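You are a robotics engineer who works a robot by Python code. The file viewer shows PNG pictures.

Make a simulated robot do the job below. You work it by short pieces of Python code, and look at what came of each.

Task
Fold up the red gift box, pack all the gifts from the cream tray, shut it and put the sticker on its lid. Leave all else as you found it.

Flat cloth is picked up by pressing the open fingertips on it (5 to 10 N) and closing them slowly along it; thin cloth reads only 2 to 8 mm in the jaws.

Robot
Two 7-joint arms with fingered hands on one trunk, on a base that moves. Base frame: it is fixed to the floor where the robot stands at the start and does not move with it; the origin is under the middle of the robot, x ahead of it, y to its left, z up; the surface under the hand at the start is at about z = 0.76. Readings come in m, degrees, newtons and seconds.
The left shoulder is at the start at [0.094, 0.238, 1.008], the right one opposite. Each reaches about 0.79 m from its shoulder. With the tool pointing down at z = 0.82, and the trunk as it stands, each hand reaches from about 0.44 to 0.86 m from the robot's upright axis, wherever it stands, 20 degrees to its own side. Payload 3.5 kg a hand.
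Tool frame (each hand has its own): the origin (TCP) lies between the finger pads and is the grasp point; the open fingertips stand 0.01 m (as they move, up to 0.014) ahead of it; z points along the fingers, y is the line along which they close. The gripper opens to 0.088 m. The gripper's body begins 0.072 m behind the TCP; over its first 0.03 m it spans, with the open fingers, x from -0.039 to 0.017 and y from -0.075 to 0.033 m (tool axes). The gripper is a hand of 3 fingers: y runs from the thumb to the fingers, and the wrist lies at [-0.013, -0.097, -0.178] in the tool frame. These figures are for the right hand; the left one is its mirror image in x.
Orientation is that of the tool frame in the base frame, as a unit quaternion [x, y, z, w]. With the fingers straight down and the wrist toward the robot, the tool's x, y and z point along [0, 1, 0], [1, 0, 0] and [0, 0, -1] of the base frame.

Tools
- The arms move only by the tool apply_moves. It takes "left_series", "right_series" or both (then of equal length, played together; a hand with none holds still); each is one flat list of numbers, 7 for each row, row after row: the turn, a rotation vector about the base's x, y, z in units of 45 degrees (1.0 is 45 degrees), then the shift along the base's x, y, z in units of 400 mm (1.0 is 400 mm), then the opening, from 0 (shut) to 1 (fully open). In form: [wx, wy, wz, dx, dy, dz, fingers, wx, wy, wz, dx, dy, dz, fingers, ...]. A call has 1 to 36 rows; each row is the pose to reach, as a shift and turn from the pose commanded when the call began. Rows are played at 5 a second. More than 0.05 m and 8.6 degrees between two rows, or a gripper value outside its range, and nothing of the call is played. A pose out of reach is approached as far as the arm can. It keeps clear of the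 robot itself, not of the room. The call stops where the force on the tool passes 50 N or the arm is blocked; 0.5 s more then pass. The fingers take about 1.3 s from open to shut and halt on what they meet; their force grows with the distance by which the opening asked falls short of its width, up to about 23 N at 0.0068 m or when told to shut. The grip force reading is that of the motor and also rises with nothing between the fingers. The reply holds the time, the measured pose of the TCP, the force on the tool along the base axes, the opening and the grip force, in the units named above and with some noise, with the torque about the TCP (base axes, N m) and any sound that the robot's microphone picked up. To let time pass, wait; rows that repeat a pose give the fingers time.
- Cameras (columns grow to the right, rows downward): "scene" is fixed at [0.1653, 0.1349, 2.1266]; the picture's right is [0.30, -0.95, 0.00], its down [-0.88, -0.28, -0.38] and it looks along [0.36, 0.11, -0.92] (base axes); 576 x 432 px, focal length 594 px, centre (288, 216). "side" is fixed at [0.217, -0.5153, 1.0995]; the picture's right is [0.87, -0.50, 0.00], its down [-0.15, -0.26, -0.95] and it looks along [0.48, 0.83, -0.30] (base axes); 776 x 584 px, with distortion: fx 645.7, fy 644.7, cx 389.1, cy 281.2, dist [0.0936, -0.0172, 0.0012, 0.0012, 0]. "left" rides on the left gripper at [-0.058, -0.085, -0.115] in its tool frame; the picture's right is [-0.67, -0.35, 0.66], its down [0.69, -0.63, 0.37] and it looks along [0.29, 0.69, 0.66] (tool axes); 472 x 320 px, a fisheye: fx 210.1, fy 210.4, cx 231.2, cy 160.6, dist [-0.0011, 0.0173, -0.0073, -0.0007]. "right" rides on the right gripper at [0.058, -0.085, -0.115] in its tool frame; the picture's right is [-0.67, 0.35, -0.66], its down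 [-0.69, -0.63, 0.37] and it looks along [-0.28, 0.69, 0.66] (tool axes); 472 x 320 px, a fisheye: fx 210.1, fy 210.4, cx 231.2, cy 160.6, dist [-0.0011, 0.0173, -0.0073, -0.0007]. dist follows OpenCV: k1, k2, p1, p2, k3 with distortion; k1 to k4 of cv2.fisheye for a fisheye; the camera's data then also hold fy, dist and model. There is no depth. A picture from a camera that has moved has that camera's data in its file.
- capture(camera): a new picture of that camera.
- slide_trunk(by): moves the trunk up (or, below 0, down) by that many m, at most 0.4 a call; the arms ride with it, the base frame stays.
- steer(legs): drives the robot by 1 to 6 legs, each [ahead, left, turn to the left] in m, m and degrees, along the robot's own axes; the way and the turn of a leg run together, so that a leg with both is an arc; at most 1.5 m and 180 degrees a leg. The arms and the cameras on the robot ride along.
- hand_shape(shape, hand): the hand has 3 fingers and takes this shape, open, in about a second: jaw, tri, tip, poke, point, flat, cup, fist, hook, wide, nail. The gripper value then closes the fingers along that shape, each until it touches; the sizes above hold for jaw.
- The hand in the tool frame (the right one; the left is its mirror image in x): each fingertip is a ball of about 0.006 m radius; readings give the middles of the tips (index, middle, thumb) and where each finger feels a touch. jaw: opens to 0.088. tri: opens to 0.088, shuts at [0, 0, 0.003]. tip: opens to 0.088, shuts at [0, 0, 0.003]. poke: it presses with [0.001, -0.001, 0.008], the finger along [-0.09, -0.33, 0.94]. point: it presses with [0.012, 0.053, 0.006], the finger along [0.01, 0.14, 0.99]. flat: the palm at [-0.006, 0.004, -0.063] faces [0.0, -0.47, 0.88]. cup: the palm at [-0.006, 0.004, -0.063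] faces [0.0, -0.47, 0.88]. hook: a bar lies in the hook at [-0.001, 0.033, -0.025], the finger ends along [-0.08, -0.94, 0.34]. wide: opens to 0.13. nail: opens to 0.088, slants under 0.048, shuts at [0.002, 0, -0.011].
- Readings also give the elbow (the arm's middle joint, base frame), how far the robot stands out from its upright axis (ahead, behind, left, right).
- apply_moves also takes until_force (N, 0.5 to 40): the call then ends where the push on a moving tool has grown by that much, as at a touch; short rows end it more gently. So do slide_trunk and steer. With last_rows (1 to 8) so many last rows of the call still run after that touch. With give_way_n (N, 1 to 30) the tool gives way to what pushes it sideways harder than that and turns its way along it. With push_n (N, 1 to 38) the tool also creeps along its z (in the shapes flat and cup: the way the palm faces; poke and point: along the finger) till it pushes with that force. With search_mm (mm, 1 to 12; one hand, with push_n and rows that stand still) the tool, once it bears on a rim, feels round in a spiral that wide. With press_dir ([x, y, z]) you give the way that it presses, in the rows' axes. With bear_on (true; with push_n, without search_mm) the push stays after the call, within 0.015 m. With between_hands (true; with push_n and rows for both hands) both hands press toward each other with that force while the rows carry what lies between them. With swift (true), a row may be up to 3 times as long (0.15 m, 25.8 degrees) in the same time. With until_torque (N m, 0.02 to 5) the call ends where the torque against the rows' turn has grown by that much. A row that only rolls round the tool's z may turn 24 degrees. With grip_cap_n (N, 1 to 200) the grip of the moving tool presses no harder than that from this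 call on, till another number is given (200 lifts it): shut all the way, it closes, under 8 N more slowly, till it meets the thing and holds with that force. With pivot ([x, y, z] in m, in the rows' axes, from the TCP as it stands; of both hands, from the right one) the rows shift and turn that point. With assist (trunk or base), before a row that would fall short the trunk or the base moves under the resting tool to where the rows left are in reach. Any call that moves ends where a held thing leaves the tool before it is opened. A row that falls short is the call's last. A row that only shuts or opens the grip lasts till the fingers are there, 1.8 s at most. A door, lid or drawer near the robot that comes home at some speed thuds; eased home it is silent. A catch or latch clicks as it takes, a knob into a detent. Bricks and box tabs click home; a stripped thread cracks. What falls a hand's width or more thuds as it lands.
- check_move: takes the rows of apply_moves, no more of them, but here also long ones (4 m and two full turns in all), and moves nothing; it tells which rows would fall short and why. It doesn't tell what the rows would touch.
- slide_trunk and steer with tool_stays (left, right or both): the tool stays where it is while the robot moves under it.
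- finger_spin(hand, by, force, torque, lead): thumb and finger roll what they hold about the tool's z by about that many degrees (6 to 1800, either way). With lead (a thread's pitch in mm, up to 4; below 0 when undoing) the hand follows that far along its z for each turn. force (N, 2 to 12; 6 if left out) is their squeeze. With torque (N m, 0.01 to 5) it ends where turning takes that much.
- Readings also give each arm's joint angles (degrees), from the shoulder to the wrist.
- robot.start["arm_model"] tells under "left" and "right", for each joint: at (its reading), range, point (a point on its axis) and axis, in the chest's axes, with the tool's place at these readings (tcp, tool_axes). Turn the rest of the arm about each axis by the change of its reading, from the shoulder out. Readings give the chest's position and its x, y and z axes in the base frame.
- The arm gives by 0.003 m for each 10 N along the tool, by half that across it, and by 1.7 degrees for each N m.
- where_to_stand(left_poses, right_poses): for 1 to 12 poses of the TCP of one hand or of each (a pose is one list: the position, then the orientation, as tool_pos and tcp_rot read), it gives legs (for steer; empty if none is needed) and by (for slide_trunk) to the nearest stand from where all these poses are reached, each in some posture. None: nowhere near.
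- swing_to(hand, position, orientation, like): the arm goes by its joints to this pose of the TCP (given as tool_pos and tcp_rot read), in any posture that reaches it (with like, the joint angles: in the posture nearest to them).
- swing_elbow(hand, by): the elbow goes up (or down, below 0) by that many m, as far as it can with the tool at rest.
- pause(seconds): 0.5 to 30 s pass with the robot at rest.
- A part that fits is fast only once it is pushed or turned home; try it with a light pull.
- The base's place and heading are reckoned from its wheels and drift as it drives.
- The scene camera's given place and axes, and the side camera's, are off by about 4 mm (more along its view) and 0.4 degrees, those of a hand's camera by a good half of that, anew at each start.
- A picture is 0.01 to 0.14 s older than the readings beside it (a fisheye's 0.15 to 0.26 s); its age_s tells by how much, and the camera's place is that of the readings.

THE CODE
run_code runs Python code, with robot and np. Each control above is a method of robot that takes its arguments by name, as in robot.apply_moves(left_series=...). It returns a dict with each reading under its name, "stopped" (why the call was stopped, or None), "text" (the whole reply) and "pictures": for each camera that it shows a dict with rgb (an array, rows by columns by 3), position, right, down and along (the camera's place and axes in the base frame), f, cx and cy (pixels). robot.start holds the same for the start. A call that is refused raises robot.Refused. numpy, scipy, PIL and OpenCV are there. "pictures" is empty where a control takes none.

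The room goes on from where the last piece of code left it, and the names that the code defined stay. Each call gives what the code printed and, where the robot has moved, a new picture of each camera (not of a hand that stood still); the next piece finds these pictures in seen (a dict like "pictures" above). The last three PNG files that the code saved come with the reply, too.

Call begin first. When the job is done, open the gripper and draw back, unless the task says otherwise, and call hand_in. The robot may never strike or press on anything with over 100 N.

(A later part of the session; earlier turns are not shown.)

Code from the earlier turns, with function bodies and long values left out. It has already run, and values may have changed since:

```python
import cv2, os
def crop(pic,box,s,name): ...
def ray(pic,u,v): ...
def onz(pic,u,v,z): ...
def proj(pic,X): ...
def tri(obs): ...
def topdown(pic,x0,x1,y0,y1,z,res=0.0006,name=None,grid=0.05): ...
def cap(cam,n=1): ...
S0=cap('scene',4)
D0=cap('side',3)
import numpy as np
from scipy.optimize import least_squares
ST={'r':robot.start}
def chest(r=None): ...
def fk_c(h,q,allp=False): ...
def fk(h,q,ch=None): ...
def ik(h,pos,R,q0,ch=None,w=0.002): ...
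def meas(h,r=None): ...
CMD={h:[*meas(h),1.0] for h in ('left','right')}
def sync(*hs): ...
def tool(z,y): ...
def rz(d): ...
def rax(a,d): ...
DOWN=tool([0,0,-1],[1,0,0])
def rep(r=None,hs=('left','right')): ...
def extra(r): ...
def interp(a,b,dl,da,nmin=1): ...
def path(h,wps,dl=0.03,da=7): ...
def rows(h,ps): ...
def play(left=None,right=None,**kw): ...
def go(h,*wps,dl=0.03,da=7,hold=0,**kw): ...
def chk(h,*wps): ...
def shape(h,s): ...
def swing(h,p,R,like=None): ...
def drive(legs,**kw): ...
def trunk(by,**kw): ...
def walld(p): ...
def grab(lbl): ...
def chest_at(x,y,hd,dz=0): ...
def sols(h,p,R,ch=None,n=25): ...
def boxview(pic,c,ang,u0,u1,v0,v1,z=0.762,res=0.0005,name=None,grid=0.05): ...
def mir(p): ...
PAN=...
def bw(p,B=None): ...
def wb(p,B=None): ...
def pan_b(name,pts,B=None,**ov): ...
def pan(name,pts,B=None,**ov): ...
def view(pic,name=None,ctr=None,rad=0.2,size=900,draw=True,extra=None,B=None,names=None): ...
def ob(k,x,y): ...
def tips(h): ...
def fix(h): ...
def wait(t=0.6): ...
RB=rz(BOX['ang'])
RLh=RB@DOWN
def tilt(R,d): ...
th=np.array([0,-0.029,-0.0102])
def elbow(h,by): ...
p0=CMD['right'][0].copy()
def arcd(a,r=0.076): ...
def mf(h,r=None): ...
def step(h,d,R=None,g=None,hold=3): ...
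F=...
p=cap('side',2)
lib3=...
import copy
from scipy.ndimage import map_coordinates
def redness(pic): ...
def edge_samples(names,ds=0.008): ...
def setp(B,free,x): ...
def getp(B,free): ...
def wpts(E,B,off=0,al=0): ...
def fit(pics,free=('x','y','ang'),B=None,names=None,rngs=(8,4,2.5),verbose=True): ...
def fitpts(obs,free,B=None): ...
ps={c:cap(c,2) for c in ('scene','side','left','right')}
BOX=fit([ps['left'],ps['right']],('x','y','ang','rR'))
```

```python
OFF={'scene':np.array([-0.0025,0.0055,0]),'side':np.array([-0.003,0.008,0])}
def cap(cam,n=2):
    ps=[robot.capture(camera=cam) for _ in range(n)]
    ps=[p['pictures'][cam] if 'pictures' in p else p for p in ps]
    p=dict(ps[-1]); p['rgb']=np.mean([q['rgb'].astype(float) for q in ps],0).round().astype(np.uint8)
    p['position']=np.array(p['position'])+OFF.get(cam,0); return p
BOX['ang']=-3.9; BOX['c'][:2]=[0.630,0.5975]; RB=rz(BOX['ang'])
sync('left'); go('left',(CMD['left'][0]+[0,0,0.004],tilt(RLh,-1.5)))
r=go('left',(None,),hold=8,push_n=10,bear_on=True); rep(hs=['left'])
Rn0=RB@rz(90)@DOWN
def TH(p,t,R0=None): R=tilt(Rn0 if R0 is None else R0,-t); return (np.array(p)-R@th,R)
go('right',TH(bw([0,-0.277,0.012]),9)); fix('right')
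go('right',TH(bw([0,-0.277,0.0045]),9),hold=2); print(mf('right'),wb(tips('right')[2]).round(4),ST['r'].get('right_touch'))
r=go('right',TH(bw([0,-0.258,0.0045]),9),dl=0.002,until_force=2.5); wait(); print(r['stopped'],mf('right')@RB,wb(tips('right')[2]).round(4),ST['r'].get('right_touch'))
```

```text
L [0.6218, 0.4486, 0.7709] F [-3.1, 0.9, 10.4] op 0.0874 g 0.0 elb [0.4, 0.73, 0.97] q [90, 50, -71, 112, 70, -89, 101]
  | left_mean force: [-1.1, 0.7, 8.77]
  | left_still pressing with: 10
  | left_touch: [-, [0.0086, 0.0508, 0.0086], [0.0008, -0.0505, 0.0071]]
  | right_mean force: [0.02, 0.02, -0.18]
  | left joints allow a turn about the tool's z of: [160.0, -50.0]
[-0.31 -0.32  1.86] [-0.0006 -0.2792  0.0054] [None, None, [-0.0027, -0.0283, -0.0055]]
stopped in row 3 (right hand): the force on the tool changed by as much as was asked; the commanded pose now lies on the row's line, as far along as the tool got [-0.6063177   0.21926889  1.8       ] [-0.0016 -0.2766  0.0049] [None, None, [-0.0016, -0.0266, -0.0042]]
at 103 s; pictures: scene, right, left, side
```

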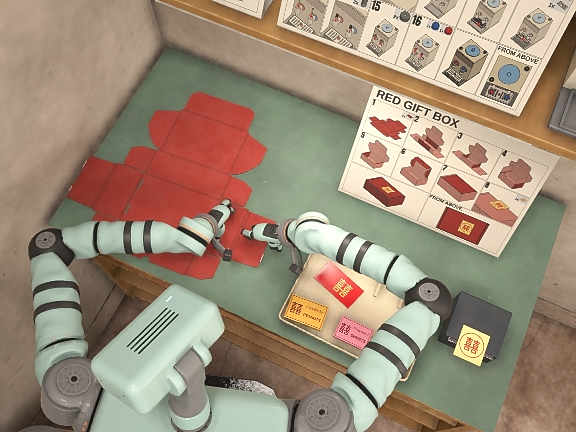

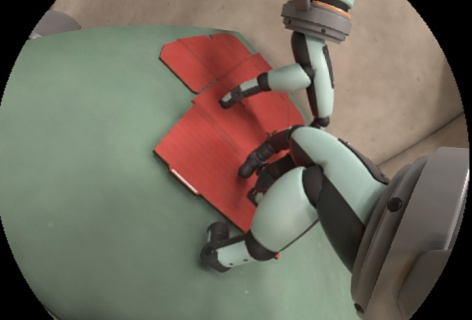

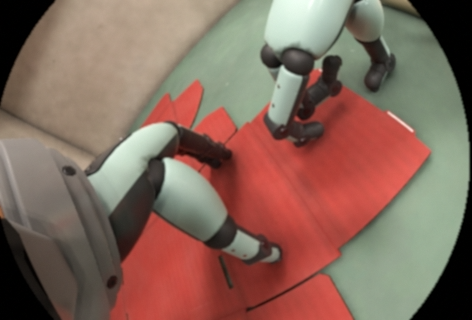

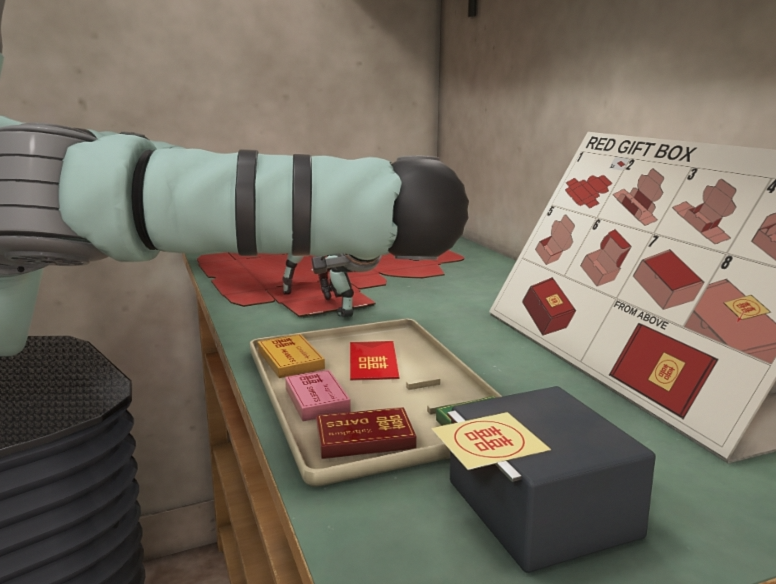

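```python
go('right',TH(bw([0,-0.273,0.0062]),9),hold=2); print(mf('right'))
v=-0.273
for i in range(14):
    v+=0.0012; go('right',TH(bw([0,v,0.006]),9),hold=2); F=mf('right')@RB
    print(round(v,4),F.round(2),wb(tips('right')[2]).round(4),ST['r'].get('right_touch'))
    if F[1]<-2.0: break
ps=[TH(bw([0,v+0.0005+dz*dz/0.15,0.006+dz]),9+dz*1200)+(0.5,) for dz in (0.003,0.007,0.012,0.018)]
r=play(right=ps+[ps[-1]]*2); print(mf('right')@RB,wb(tips('right')[2]).round(4),ST['r'].get('right_touch'))
p=cap('side',2); crop(p,(250,240,420,330),5,'a.png');
```

```text
[ 0.41 -0.09 -0.23]
-0.2718 [ 0.43 -0.07  0.06] [ 0.0012 -0.2721  0.0083] None
-0.2706 [-0.06 -0.01 -0.03] [ 0.0021 -0.2719  0.0066] None
-0.2694 [ 0.28  0.39 -0.02] [ 0.0011 -0.2704  0.0073] None
-0.2682 [ 0.28 -0.13  0.35] [ 0.001  -0.2675  0.0081] None
-0.267 [ 0.28 -0.66 -0.37] [ 0.0007 -0.2672  0.0079] None
-0.2658 [-0.21 -0.18  0.01] [ 2.000e-04 -2.657e-01  7.400e-03] [None, None, [0.0, -0.0247, -0.0073]]
-0.2646 [ 0.99 -2.78  0.57] [-0.0004 -0.2644  0.007 ] [None, None, [-0.0021, -0.025, -0.0048]]
[-0.97481113 -3.34404594  0.56      ] [-0.0006 -0.2624  0.0247] [None, None, [-0.0018, -0.025, -0.0034]]
at 113 s; pictures: scene, right, side, a.png
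```

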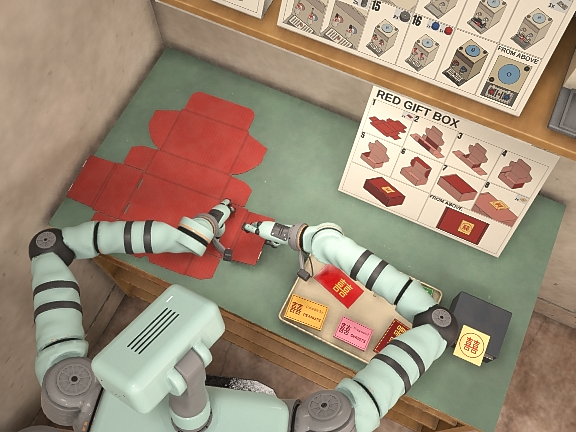

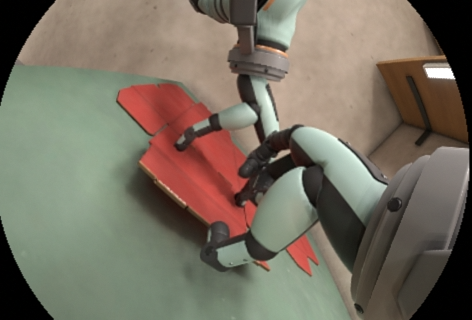

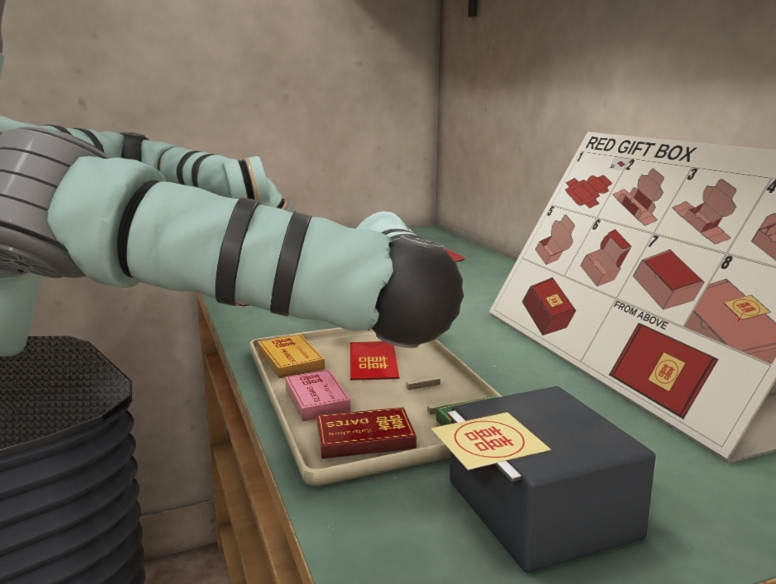

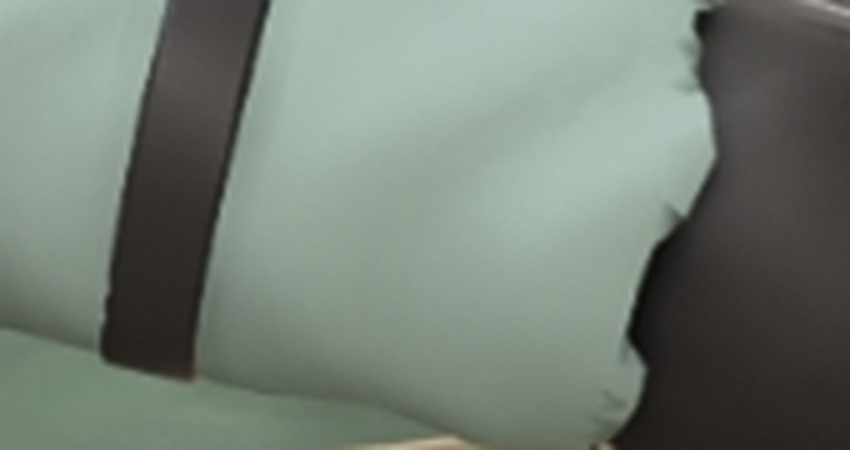

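```python
b=fit([cap('left'),cap('right')],('x','y','ang','rR'),B=setp(BOX,['rR'],[15]))
go('right',TH(bw([0,-0.278,0.026]),25),TH(bw([0,-0.282,0.02]),12),hold=2); rep(hs=['right'])
pl,pr_=cap('left'),cap('right')
BOX=fit([pl,pr_],('x','y','ang','rR'),B=setp(BOX,['rR'],[12]))
view(pr_,'a.png',ctr=bw([0,-0.2,0]),rad=0.12,size=700);view(pl,'b.png',ctr=bw([0,-0.2,0]),rad=0.12,size=700);
```

```text
fit {'x': 629.7, 'y': 597.2, 'ang': -3.6, 'rR': 1.4} n [74, 121] med 1.01
R [0.6134, 0.3448, 0.7784] F [-0.6, 0.3, 0.5] op 0.0441 g 0.1 elb [0.51, -0.04, 0.99] q [91, 63, -78, 106, 111, -35, -14]
  | left_mean force: [0.71, 0.4, 10.25]
  | left_still pressing with: 10
  | left_touch: [-, [0.0081, 0.0536, 0.0094], [-0.003, -0.0511, 0.0069]]
  | right_mean force: [-0.08, -0.34, -0.53]
  | right joints allow a turn about the tool's z of: [0.0, -190.0]
fit {'x': 628.9, 'y': 597.3, 'ang': -3.6, 'rR': 1.3} n [70, 104] med 1.07
at 118 s; pictures: scene, right, side, a.png, b.png
```

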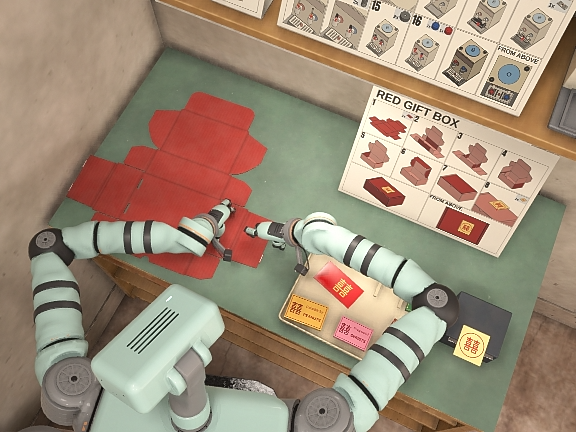

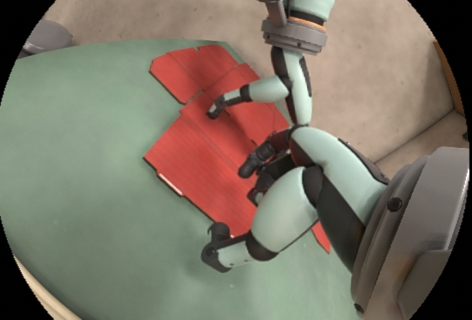

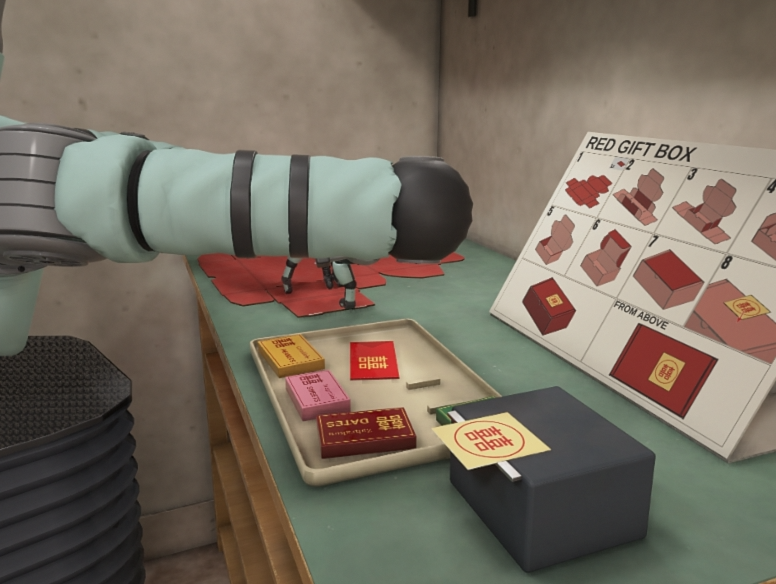

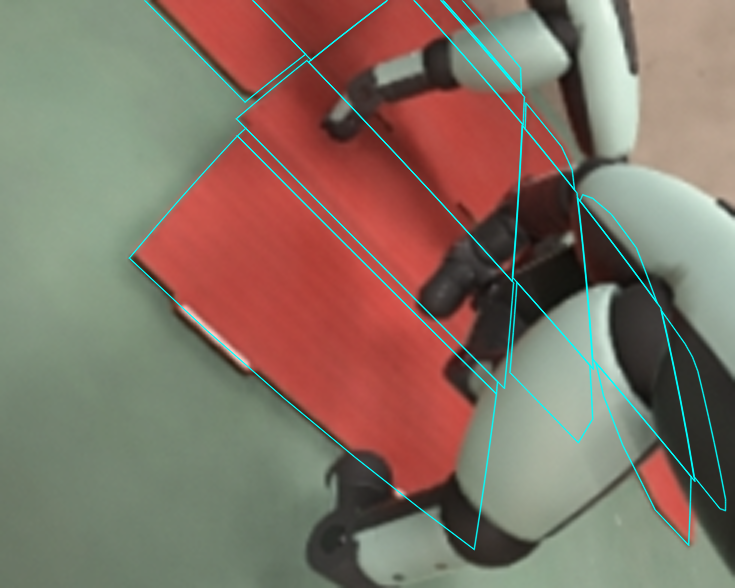

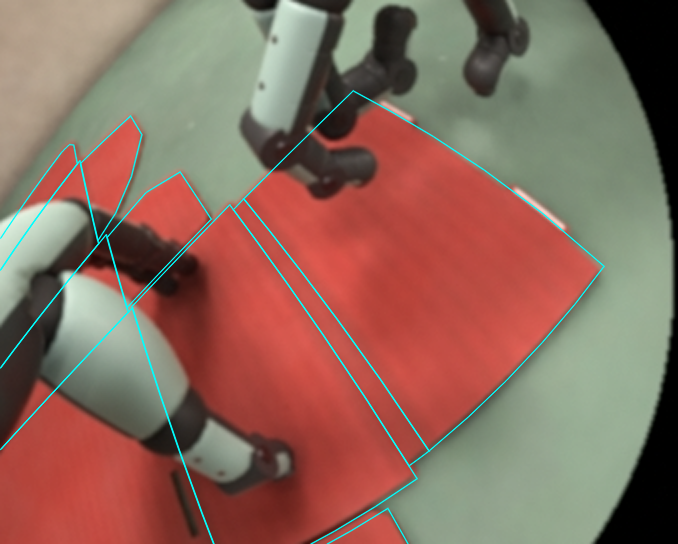

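```python
def lift(h,dz=0.03,**kw): sync(h); return go(h,(CMD[h][0]+[0,0,dz],),**kw)
def press(h,pb,R,N=7,above=0.03):
    p=bw(pb); go(h,(p+[0,0,above],R)); fix(h)
    go(h,(p+[0,0,0.0105],R),dl=0.01)
    r=go(h,(None,),hold=8,push_n=N,bear_on=True); print(h,'press',mf(h),wb(tips(h)).round(4).tolist(),r.get(h+'_touch')); return r
lift('left'); shape('left','jaw')
press('left',[0,-0.07,0],tilt(RB@DOWN,-1.3),7)
pl,pr_=cap('left'),cap('right'); BOX=fit([pl,pr_],('x','y','ang','rR')); RB=rz(BOX['ang']); Rn0=RB@rz(90)@DOWN
elbow('right',0.05)
go('right',TH(bw([0,-0.277,0.012]),9)); fix('right')
v=-0.272
go('right',TH(bw([0,v,0.0055]),9),hold=2); print(mf('right'))
for i in range(14):
    v+=0.0012; go('right',TH(bw([0,v,0.0055]),9),hold=2); F=mf('right')@RB
    print(round(v,4),F.round(2),wb(tips('right')[2]).round(4),ST['r'].get('right_touch'))
    if F[1]<-1.8 and v>-0.267: break
def scoop(v,hv=-0.186,z0=0.0055):
    e0=np.array([v+0.0055,0.001]); r0=hv-e0[0]+0.0  # edge point, radius
    out=[]
    for a,pit,dr in [(2.5,13,0),(5.5,18,0),(9,23,0),(14,29,0),(20,30,.0003),(27,30,.0006),(35,28,.001),(43,25,.002),(51,22,.004),(59,18,.006),(67,14,.008),(75,10,.010),(83,6,.012),(90,4,.012)]:
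        r=r0-dr; e=np.array([hv-r*np.cos(np.radians(a)),0.001+r*np.sin(np.radians(a))])
        d=np.radians(pit-9); o=np.array([0.0055,-(z0-0.001)]); o=np.array([o[0]*np.cos(d)-o[1]*np.sin(d),o[0]*np.sin(d)+o[1]*np.cos(d)])
        c=e-o; out.append(TH(bw([0,c[0],c[1]]),pit)+(0.5,))
    return out
ps=scoop(v+0.0003)
r=play(right=ps); rep(hs=['right']); print(wb(tips('right')).round(4))
```

```text
!! left off by 0.0072 m 0.7 deg
left press [-1.55  0.47  6.06] [[0.0485, -0.0735, 0.0092], [0.0498, -0.0584, 0.009], [-0.0505, -0.0668, 0.0069]] [None, [0.0084, 0.0529, 0.0097], [0.0002, -0.0508, 0.0071]]
fit {'x': 629.6, 'y': 596.9, 'ang': -3.8, 'rR': 1.6} n [86, 100] med 0.88
[-0.36  0.05 -0.24]
-0.2708 [-0.03  0.02  0.43] [-2.000e-04 -2.721e-01  7.500e-03] None
-0.2696 [ 0.14  0.21 -0.47] [ 0.0009 -0.2708  0.0059] None
-0.2684 [-0.13  0.04 -0.09] [ 0.0011 -0.269   0.0059] None
-0.2672 [-0.08  0.14  0.54] [ 0.0003 -0.2687  0.0066] [None, None, [-0.0017, -0.0266, -0.0034]]
-0.266 [ 0.21 -0.01  0.59] [ 0.0003 -0.2658  0.007 ] [None, None, [0.0, -0.0248, -0.0063]]
-0.2648 [ 0.81 -0.79  0.38] [ 2.000e-04 -2.644e-01  5.100e-03] [None, None, [0.0005, -0.0256, -0.0069]]
-0.2636 [ 0.21 -1.72 -0.04] [ 0.0008 -0.2659  0.0065] [None, None, [0.0, -0.0256, -0.0049]]
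-0.2624 [ 1.18 -3.07 -0.03] [ 0.0007 -0.2661  0.0064] [None, None, [-0.0011, -0.0251, -0.0056]]
R [0.6203, 0.4364, 0.8162] F [-0.7, 0.0, -0.6] op 0.0441 g 0.1 elb [0.53, 0.07, 1.09] q [122, 46, -104, 93, 130, -31, -12]
  | left_still pressing with: 7
  | left_touch: [-, [0.0078, 0.0521, 0.0089], [-0.0042, -0.0508, 0.0064]]
  | right joints allow a turn about the tool's z of: [30.0, -100.0]
[[ 0.0002 -0.1336  0.0672]
 [ 0.0094 -0.1665  0.0943]
 [ 0.0011 -0.1909  0.0636]]
at 139 s; pictures: scene, right, left, side
```

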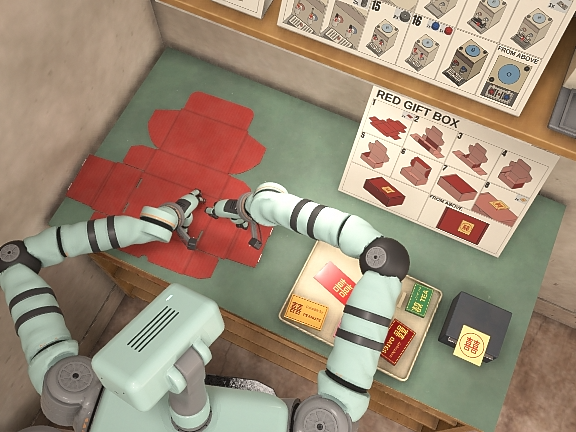

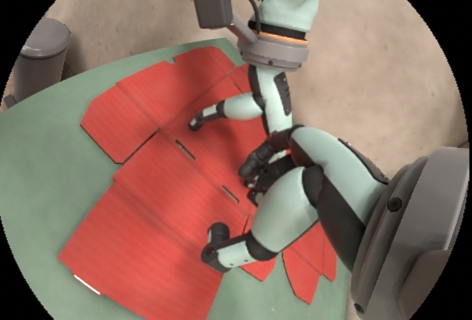

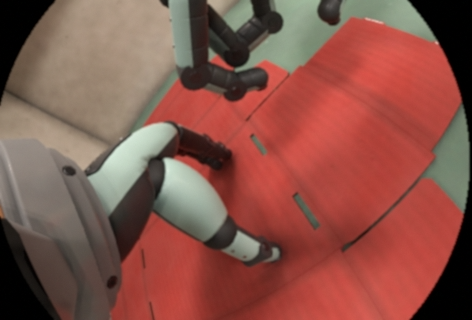

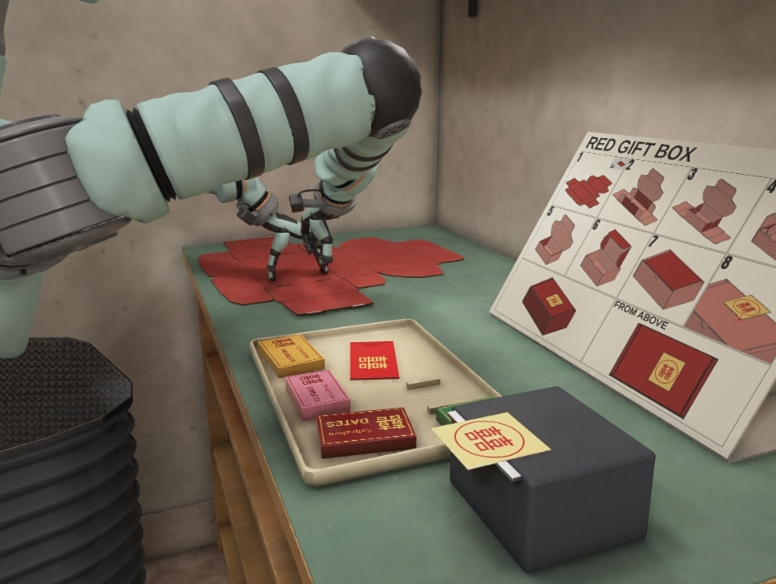

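```python
go('right',(bw([0,-0.25,0.12]),Rn0))
# drag with the left hand
def carry_pose(h,B0,B1):
    p,R,_=CMD[h]; D=rz(B1['ang']-B0['ang']); return (D@(p-B0['c'])+B1['c'],D@R)
B1=copy.deepcopy(BOX); B1['c'][:2]=[0.565,0.560]; B1['ang']=-7.3
sync('left'); tgt=carry_pose('left',BOX,B1)
print(chk('left',tgt))
RB1=rz(-7.3)
Rt=tilt(RB1@rz(-10)@DOWN,-5); pt=bw([-0.14,0.03,-0.015],B1)-Rt@th
print(chk('left',(pt+[0,0,0.1],Rt),(pt,Rt)))
r=go('left',tgt,dl=0.008,push_n=4); rep(hs=['left'])
sc=cap('scene'); B2=fit([sc],B=B1,rngs=(14,8,4,2.5)); view(sc,'a.png',rad=0.35,B=B2);
```

```text
every row is in reach
left fingertips at the last pose, as now bent (base frame): [[0.604, 0.482, 0.768], [0.607, 0.495, 0.766], [0.51, 0.498, 0.766]]
left hand would fall short: row 2 (row 2: joint 4 at its end (1 is at the shoulder); short by 0.011 m and 1.0 degrees; another posture of the arm reaches the last pose; with assist the robot looks for a place from which the rows are in reach)
left fingertips at the last pose, as now bent (base frame): [[0.504, 0.579, 0.739], [0.509, 0.592, 0.737], [0.415, 0.611, 0.732]]
L [0.5561, 0.494, 0.7722] F [2.0, 1.1, 4.6] op 0.0769 g 0.0 elb [0.35, 0.79, 0.97] q [84, 64, -67, 130, 70, -88, 98]
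  | left_touch: [-, [0.0092, 0.053, 0.009], [-0.0028, -0.0474, 0.0083]]
  | left joints allow a turn about the tool's z of: [150.0, -50.0]
fit {'x': 592.8, 'y': 583.6, 'ang': -8.4} n [172] med 0.37
at 145 s; pictures: scene, right, left, side, a.png
```

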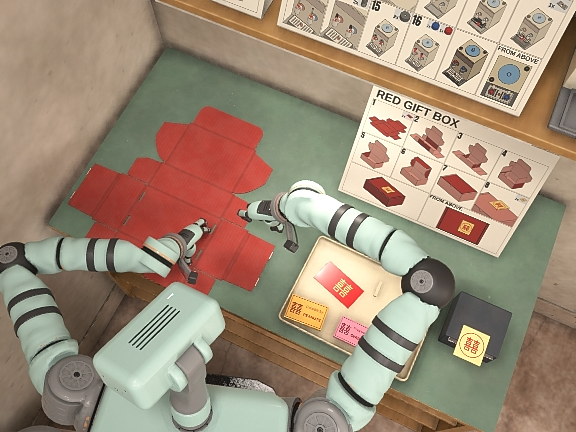

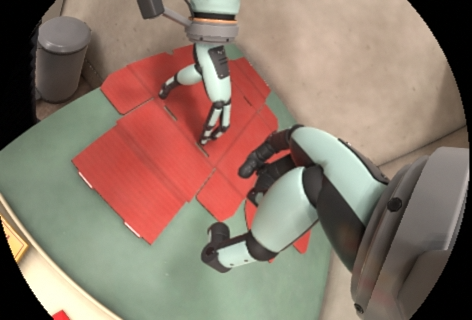

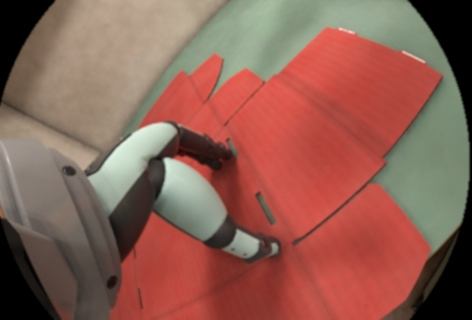

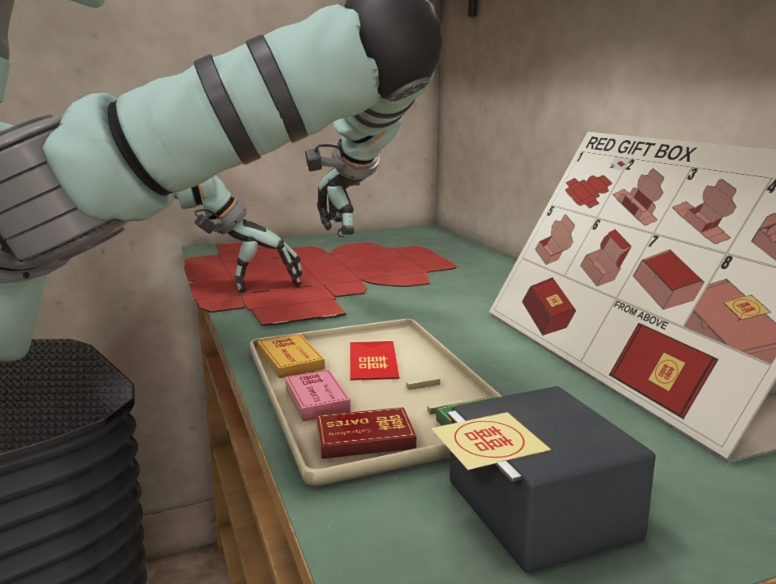

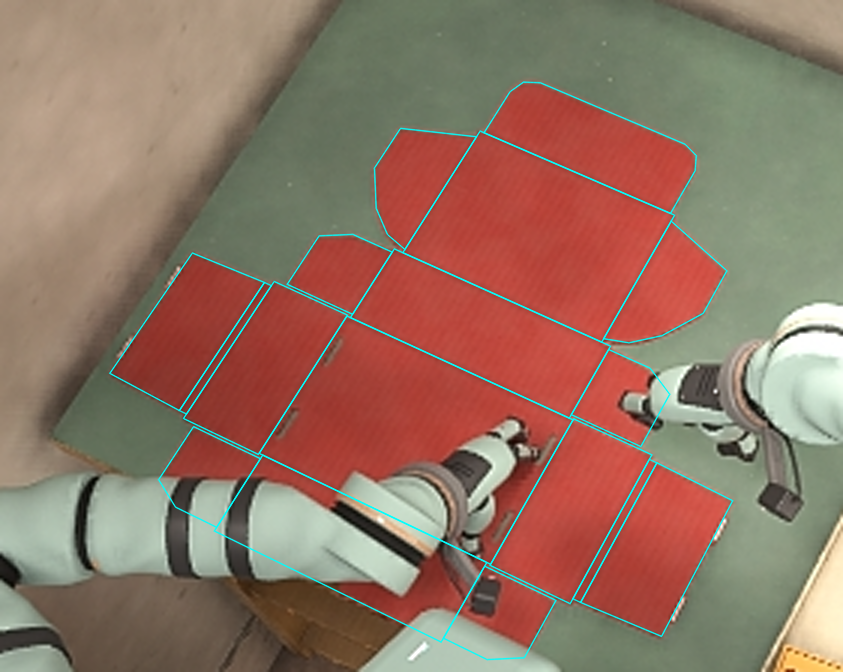

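```python
BOX=B2; RB=rz(BOX['ang'])
lift('left',0.04); shape('left','flat'); wait(); ft=np.array(ST['r']['left_fingertips']); print(ft)
Rf=tilt(rz(-5)@DOWN,-12)@rax([0,1,0],0)
print((ft@Rf.T).round(4))
tp=ft[1]
go('left',(bw([0.06,-0.01,0.03])-Rf@tp,Rf)); fix('left')
go('left',(bw([0.06,-0.01,0.0075])-Rf@tp,Rf),dl=0.01)
r=go('left',(None,),hold=8,push_n=4,press_dir=[0,0,-1]); rep(hs=['left']); print(wb(tips('left')).round(4))
r=go('left',(CMD['left'][0]+[-0.018,-0.028,0],),dl=0.005,push_n=4,press_dir=[0,0,-1]); rep(hs=['left'])
lift('left',0.05)
sc=cap('scene'); B1=copy.deepcopy(BOX); B1['c']+=[-0.018,-0.028,0]; BOX=fit([sc],B=B1,rngs=(14,8,4,2.5)); view(sc,'a.png',rad=0.35,size=700);
```

```text
[[-0.0102  0.0813 -0.0217]
 [ 0.009   0.0886 -0.0162]
 [-0.034   0.0478 -0.0395]]
[[ 0.0738 -0.0167  0.0381]
 [ 0.0838  0.0017  0.0343]
 [ 0.0354 -0.0372  0.0486]]
L [0.565, 0.5609, 0.7293] F [-0.5, -1.1, 4.1] op 0.0808 g 0.2 elb [0.28, 0.82, 0.94] q [66, 73, -64, 131, 41, -71, 95]
  | left_mean force: [-0.12, -0.47, 3.02]
  | left_touch: [-, [0.0089, 0.0892, -0.0129], -]
  | right_mean force: [0.23, -0.02, -0.08]
  | left joints allow a turn about the tool's z of: [40.0, -60.0]
[[ 0.051  -0.0323  0.0066]
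 [ 0.0593 -0.0124  0.0049]
 [ 0.0157 -0.0583  0.0173]]
L [0.5473, 0.5346, 0.7312] F [0.8, 1.4, 3.9] op 0.0808 g 0.1 elb [0.29, 0.81, 0.92] q [66, 69, -64, 135, 42, -80, 100]
  | left_touch: [-, [0.0092, 0.0875, -0.0128], -]
  | left joints allow a turn about the tool's z of: [50.0, -50.0]
fit {'x': 588.0, 'y': 577.0, 'ang': -8.7} n [176] med 0.39
at 157 s; pictures: scene, left, side, a.png
```

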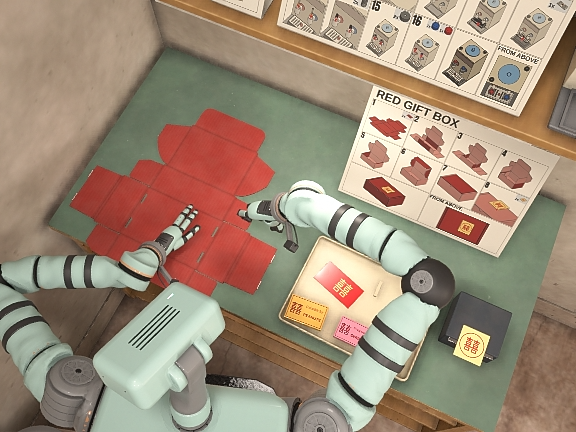

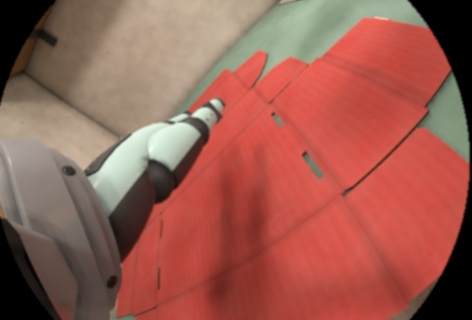

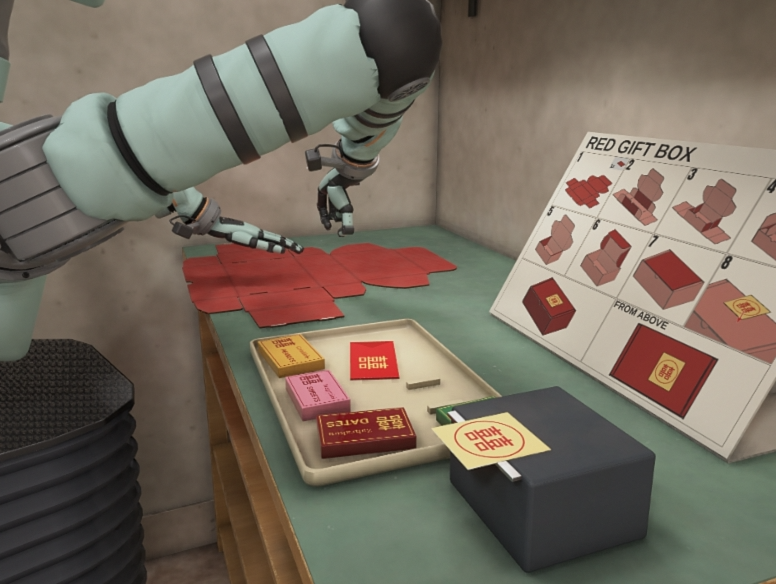

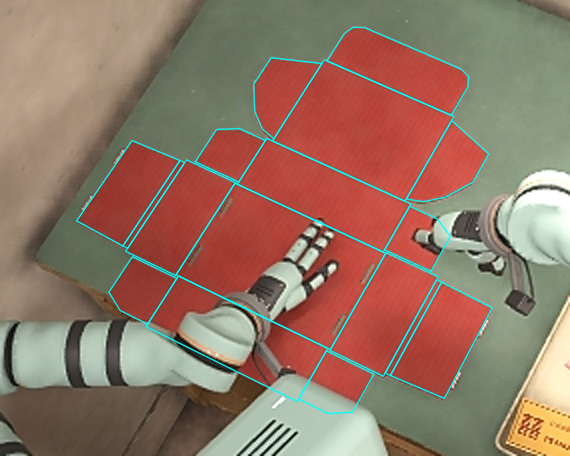

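```python
RB=rz(BOX['ang'])
sync('left'); go('left',(CMD['left'][0]+[0.03,-0.02,0.10],rz(-10)@DOWN))
drive([[-0.05,-0.025,0]])
shape('left','nail'); go('left',(None,None,0.5),hold=2); print(ST['r']['left_fingertips'])
shape('right','jaw')
ps={c:cap(c) for c in ('scene','side','left','right')}
for c in ps: print(c); b=fit([ps[c]])
Rh=tilt(RB@rz(90)@DOWN,-1.3)
print(chk('right',(bw([0.025,-0.19,0.04]),Rh),(bw([0.025,-0.19,0.01]),Rh)))
RL0=RB@rz(0)@DOWN
print(chk('left',TH(bw([-0.17,-0.035,0.06]),20,RL0),TH(bw([-0.17,-0.035,-0.011]),25,RL0),TH(bw([-0.13,-0.035,-0.011]),25,RL0),TH(bw([-0.03,-0.035,0.05]),0,RL0)))
rep()
```

```text
[0.0281, 0.2612, 10.5] [0.636, 0.263, 0.501, 0.449] None
[[0.0004, 0.0282, -0.0103], [0.0081, -0.0032, -0.0384], [-0.0002, -0.0289, -0.0108]]
scene
fit {'x': 587.8, 'y': 577.1, 'ang': -8.7} n [176] med 0.37
side
fit {'x': 587.9, 'y': 579.0, 'ang': -9.1} n [182] med 0.62
left
fit {'x': 589.6, 'y': 575.5, 'ang': -8.8} n [119] med 0.38
right
fit {'x': 587.8, 'y': 574.5, 'ang': -8.7} n [110] med 0.56
every row is in reach
right fingertips at the last pose, as now bent (base frame): [[0.584, 0.432, 0.77], [0.599, 0.432, 0.769], [0.575, 0.336, 0.77]]
left hand would fall short: row 2, 3 (row 2: joint 4 at its end (1 is at the shoulder); short by 0.042 m and 6.0 degrees; another posture of the arm reaches the last pose; with assist the robot looks for a place from which the rows are in reach)
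left fingertips at the last pose, as now bent (base frame): [[0.608, 0.539, 0.812], [0.579, 0.551, 0.841], [0.552, 0.547, 0.813]]
L [0.5331, 0.4798, 0.8803] F [-0.4, 0.0, 0.2] op 0.0433 g 0.1 elb [0.3, 0.76, 1.03] q [94, 69, -57, 124, 94, -92, 86]
R [0.5722, 0.3128, 0.8772] F [0.2, 0.3, -0.4] op 0.08 g 0.1 elb [0.46, -0.04, 1.14] q [129, 63, -104, 104, 137, -44, -12]
at 164 s; pictures: scene, right, left, side
```

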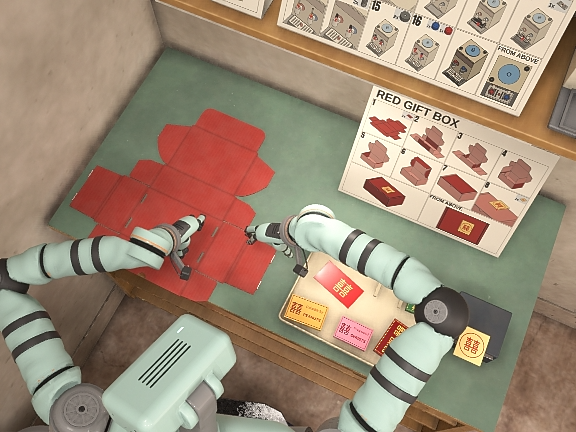

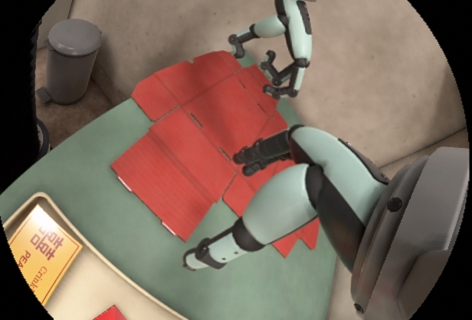

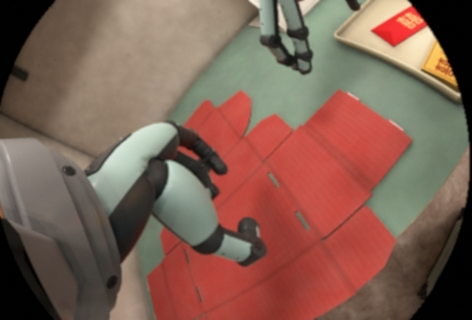

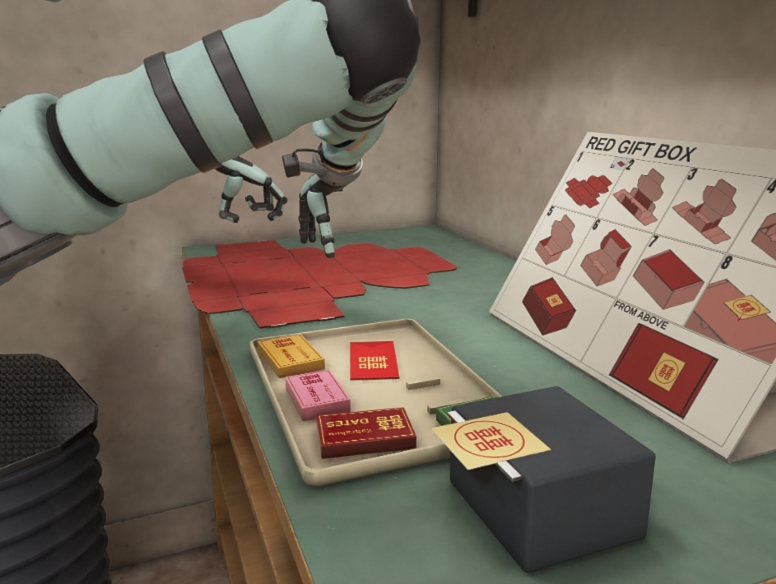

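```python
OFF['scene']+=np.array([0.001,-0.002,0]); OFF['side']+=np.array([0.001,-0.003,0])
BOX['c'][:2]=[0.5885,0.575]; BOX['ang']=-8.75; RB=rz(BOX['ang'])
trunk(0.10); print(ST['r']['chest axes'])
print(chk('left',TH(bw([-0.17,-0.035,0.06]),20,RL0),TH(bw([-0.17,-0.035,-0.011]),25,RL0),TH(bw([-0.13,-0.035,-0.011]),25,RL0),TH(bw([-0.03,-0.035,0.05]),0,RL0)))
go('left',TH(bw([-0.15,-0.035,0.12]),10,RL0))
press('right',[0.025,-0.19,0],Rh,7); rep()
```

```text
[0.0547, 0.2687, 1.1136] [-0.193, 0.261] None
[[0.9665, 0.1787, -0.1841], [-0.1819, 0.9833, -0.0003], [0.1809, 0.0338, 0.9829]]
every row is in reach
left fingertips at the last pose, as now bent (base frame): [[0.609, 0.537, 0.812], [0.579, 0.55, 0.841], [0.552, 0.546, 0.812]]
right press [ 0.4  -0.91  5.87] [[0.0167, -0.1421, 0.0081], [0.0316, -0.1374, 0.0084], [0.0219, -0.2375, 0.0074]] [None, [-0.0083, 0.0519, 0.0101], [0.0002, -0.051, 0.0069]]
L [0.463, 0.5619, 0.8769] F [0.2, -0.1, -0.9] op 0.0433 g 0.0 elb [0.15, 0.8, 1.09] q [56, 81, -58, 131, 51, -59, 80]
R [0.5819, 0.3863, 0.7707] F [-0.2, -1.2, 8.3] op 0.0868 g 0.0 elb [0.43, 0.04, 1.01] q [75, 30, -71, 70, 99, -49, -10]
  | left_mean force: [-0.14, -0.02, 0.07]
  | right_mean force: [0.4, -0.91, 5.87]
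  | right_still pressing with: 7
  | right_touch: [-, [-0.0083, 0.0519, 0.0101], [0.0002, -0.051, 0.0069]]
  | right joints allow a turn about the tool's z of: [150.0, -40.0]
at 173 s; pictures: scene, right, left, side
```

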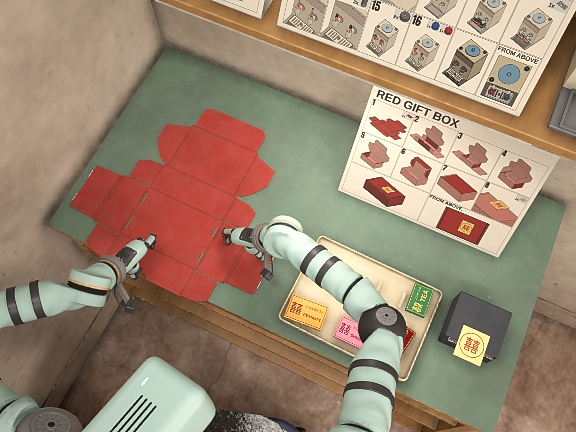

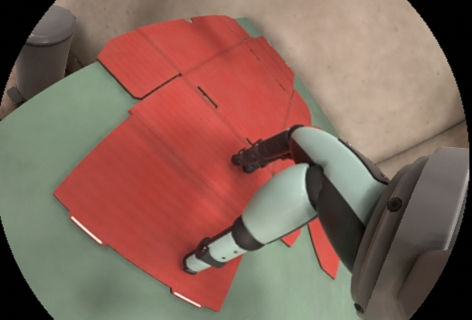

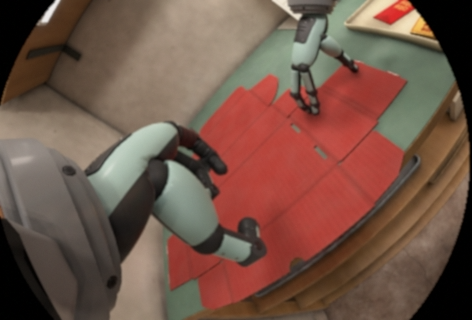

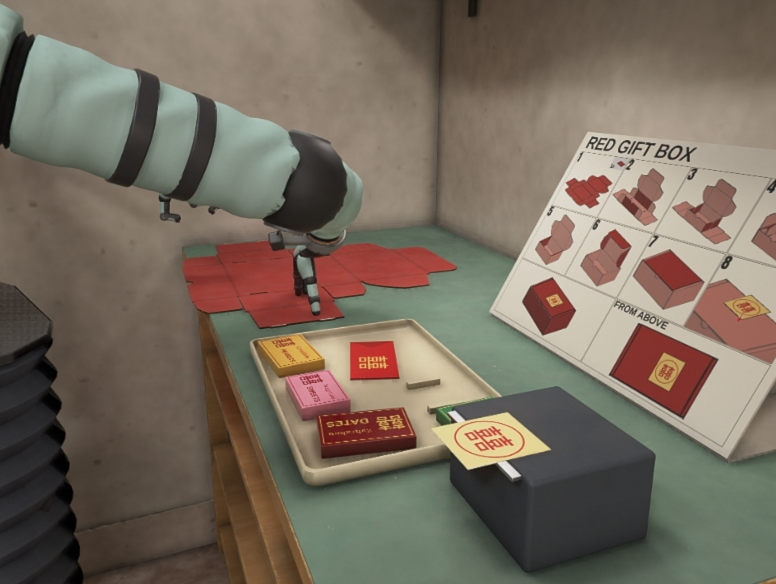

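```python
vv=-0.035
go('left',TH(bw([-0.165,vv,0.03]),25,RL0)); fix('left')
go('left',TH(bw([-0.165,vv,-0.011]),25,RL0),dl=0.015); 
r=go('left',TH(bw([-0.133,vv,-0.011]),25,RL0),dl=0.004,until_force=3); print(r['stopped'],wb(tips('left')).round(4),r.get('left_touch'))
def fw(a,r=0.061,off=0.007,v=vv):
    a=np.radians(a); return bw([-0.0695-r*np.cos(a)-off*np.sin(a),v,r*np.sin(a)-off*np.cos(a)])
for a in (5,15,30,45,60):
    go('left',TH(fw(a),25-a*0.2,RL0),dl=0.008,hold=5); print(a,(mf('left')@RB).round(2),ST['r'].get('left_touch'),np.round(ST['r']['left_elbow'],2))
BOX['a']['F']=60
sd=cap('side'); view(sd,'a.png',ctr=bw([-0.05,0,0.03]),rad=0.2)
```

```text
stopped in row 8 (left hand): the force on the tool changed by as much as was asked; the commanded pose now lies on the row's line, as far along as the tool got [[-0.0819 -0.0358  0.0138]
 [-0.1222 -0.0281  0.0262]
 [-0.134  -0.0363 -0.0097]] [None, None, [0.0014, -0.0254, -0.0052]]
5 [-6.82 -0.4  -3.18] [None, None, [0.0022, -0.0267, -0.0047]] [0.12 0.78 0.98]
15 [-0.67  0.2  -1.86] [None, None, [-0.0013, -0.0267, -0.0158]] [0.13 0.78 0.99]
30 [-2.64  0.95 -1.8 ] [None, None, [-0.0002, -0.0254, -0.0164]] [0.15 0.78 1.01]
45 [-4.47  2.53 -1.68] [None, None, [-0.0015, -0.0264, -0.0158]] [0.16 0.78 1.02]
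60 [-5.44  4.08 -1.74] [None, None, [0.0023, -0.0376, -0.0245]] [0.18 0.78 1.04]
at 188 s; pictures: scene, right, left, side, a.png
```

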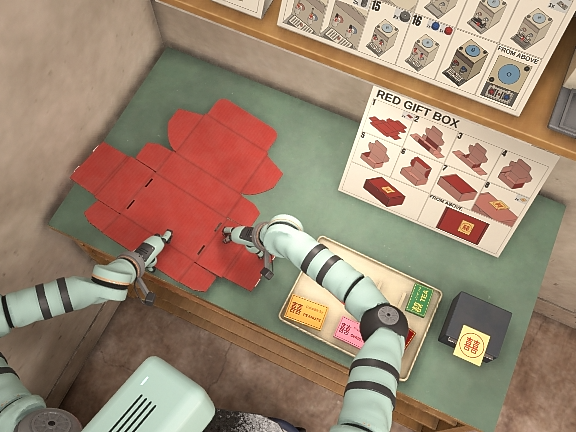

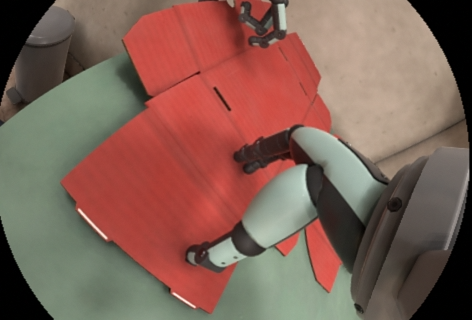

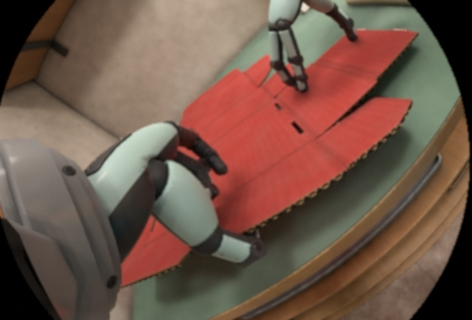

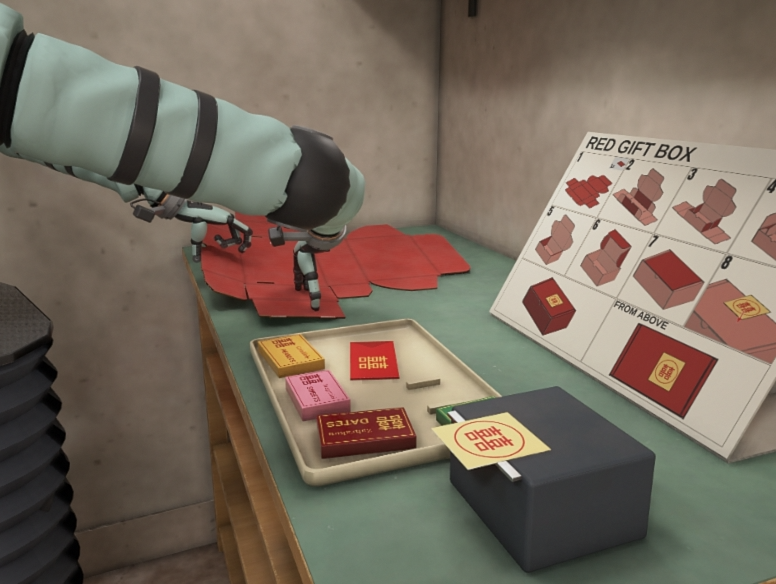

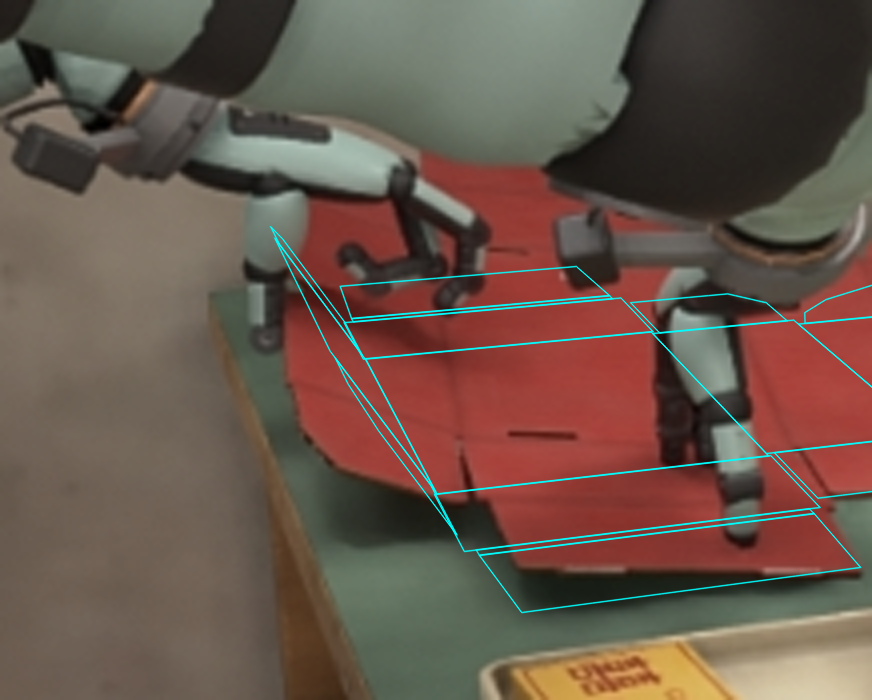

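```python
rep(); 
sc=cap('scene'); view(sc,'a.png',rad=0.35,draw=False,size=700)
for a in (45,30,15):
    go('left',TH(fw(a),25-a*0.2,RL0),dl=0.008,hold=3); print(a,(mf('left')@RB).round(2),ST['r'].get('left_touch'))
go('left',TH(bw([-0.15,vv,0.005]),23,RL0),TH(bw([-0.17,vv,0.01]),20,RL0),TH(bw([-0.17,vv,0.06]),15,RL0),dl=0.008); rep()
BOX['a']['F']=3
sc=cap('scene'); B1=setp(BOX,['x','y','ang'],[620,570,-16]); BOX=fit([sc],B=B1,rngs=(14,8,4,2.5)); view(sc,'b.png',rad=0.35,size=700);
```

```text
L [0.5082, 0.5546, 0.8057] F [-3.8, 5.2, -1.6] op 0.0441 g 0.1 elb [0.18, 0.78, 1.04] q [53, 68, -63, 117, 35, -52, 80]
R [0.5829, 0.3847, 0.7775] F [4.2, -2.6, 6.8] op 0.0773 g 0.1 elb [0.44, 0.04, 1.01] q [75, 31, -71, 71, 99, -49, -9]
  | left_mean force: [-4.76, 4.86, -1.74]
  | left_touch: [-, -, [0.0023, -0.0376, -0.0245]]
  | right_mean force: [4.16, -1.85, 7.89]
  | right_still pressing with: 7
  | right_touch: [-, [-0.0064, 0.0517, 0.0098], [0.0041, -0.0501, 0.0063]]
  | left joints allow a turn about the tool's z of: [30.0, -120.0]
45 [ 0.21  1.15 -2.36] [None, None, [-0.0007, -0.0264, -0.0159]]
30 [ 0.18  0.38 -1.97] [None, None, [-0.0004, -0.0265, -0.0163]]
15 [-0.07  0.02 -1.37] [None, None, [-0.0009, -0.0265, -0.0163]]
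L [0.4436, 0.5616, 0.8183] F [0.4, -0.9, 0.4] op 0.0438 g 0.0 elb [0.13, 0.8, 1.05] q [43, 77, -59, 131, 27, -55, 88]
R [0.5816, 0.3858, 0.7714] F [0.6, 0.1, 5.5] op 0.0776 g 0.1 elb [0.44, 0.04, 1.01] q [75, 30, -71, 70, 100, -50, -10]
  | right_still pressing with: 7
  | right_touch: [-, [-0.0061, 0.0538, 0.0089], [0.0039, -0.0507, 0.0072]]
  | left joints allow a turn about the tool's z of: [40.0, -110.0]
fit {'x': 603.2, 'y': 572.5, 'ang': -11.6} n [171] med 0.39
at 198 s; pictures: scene, right, left, side, a.png, b.png
```

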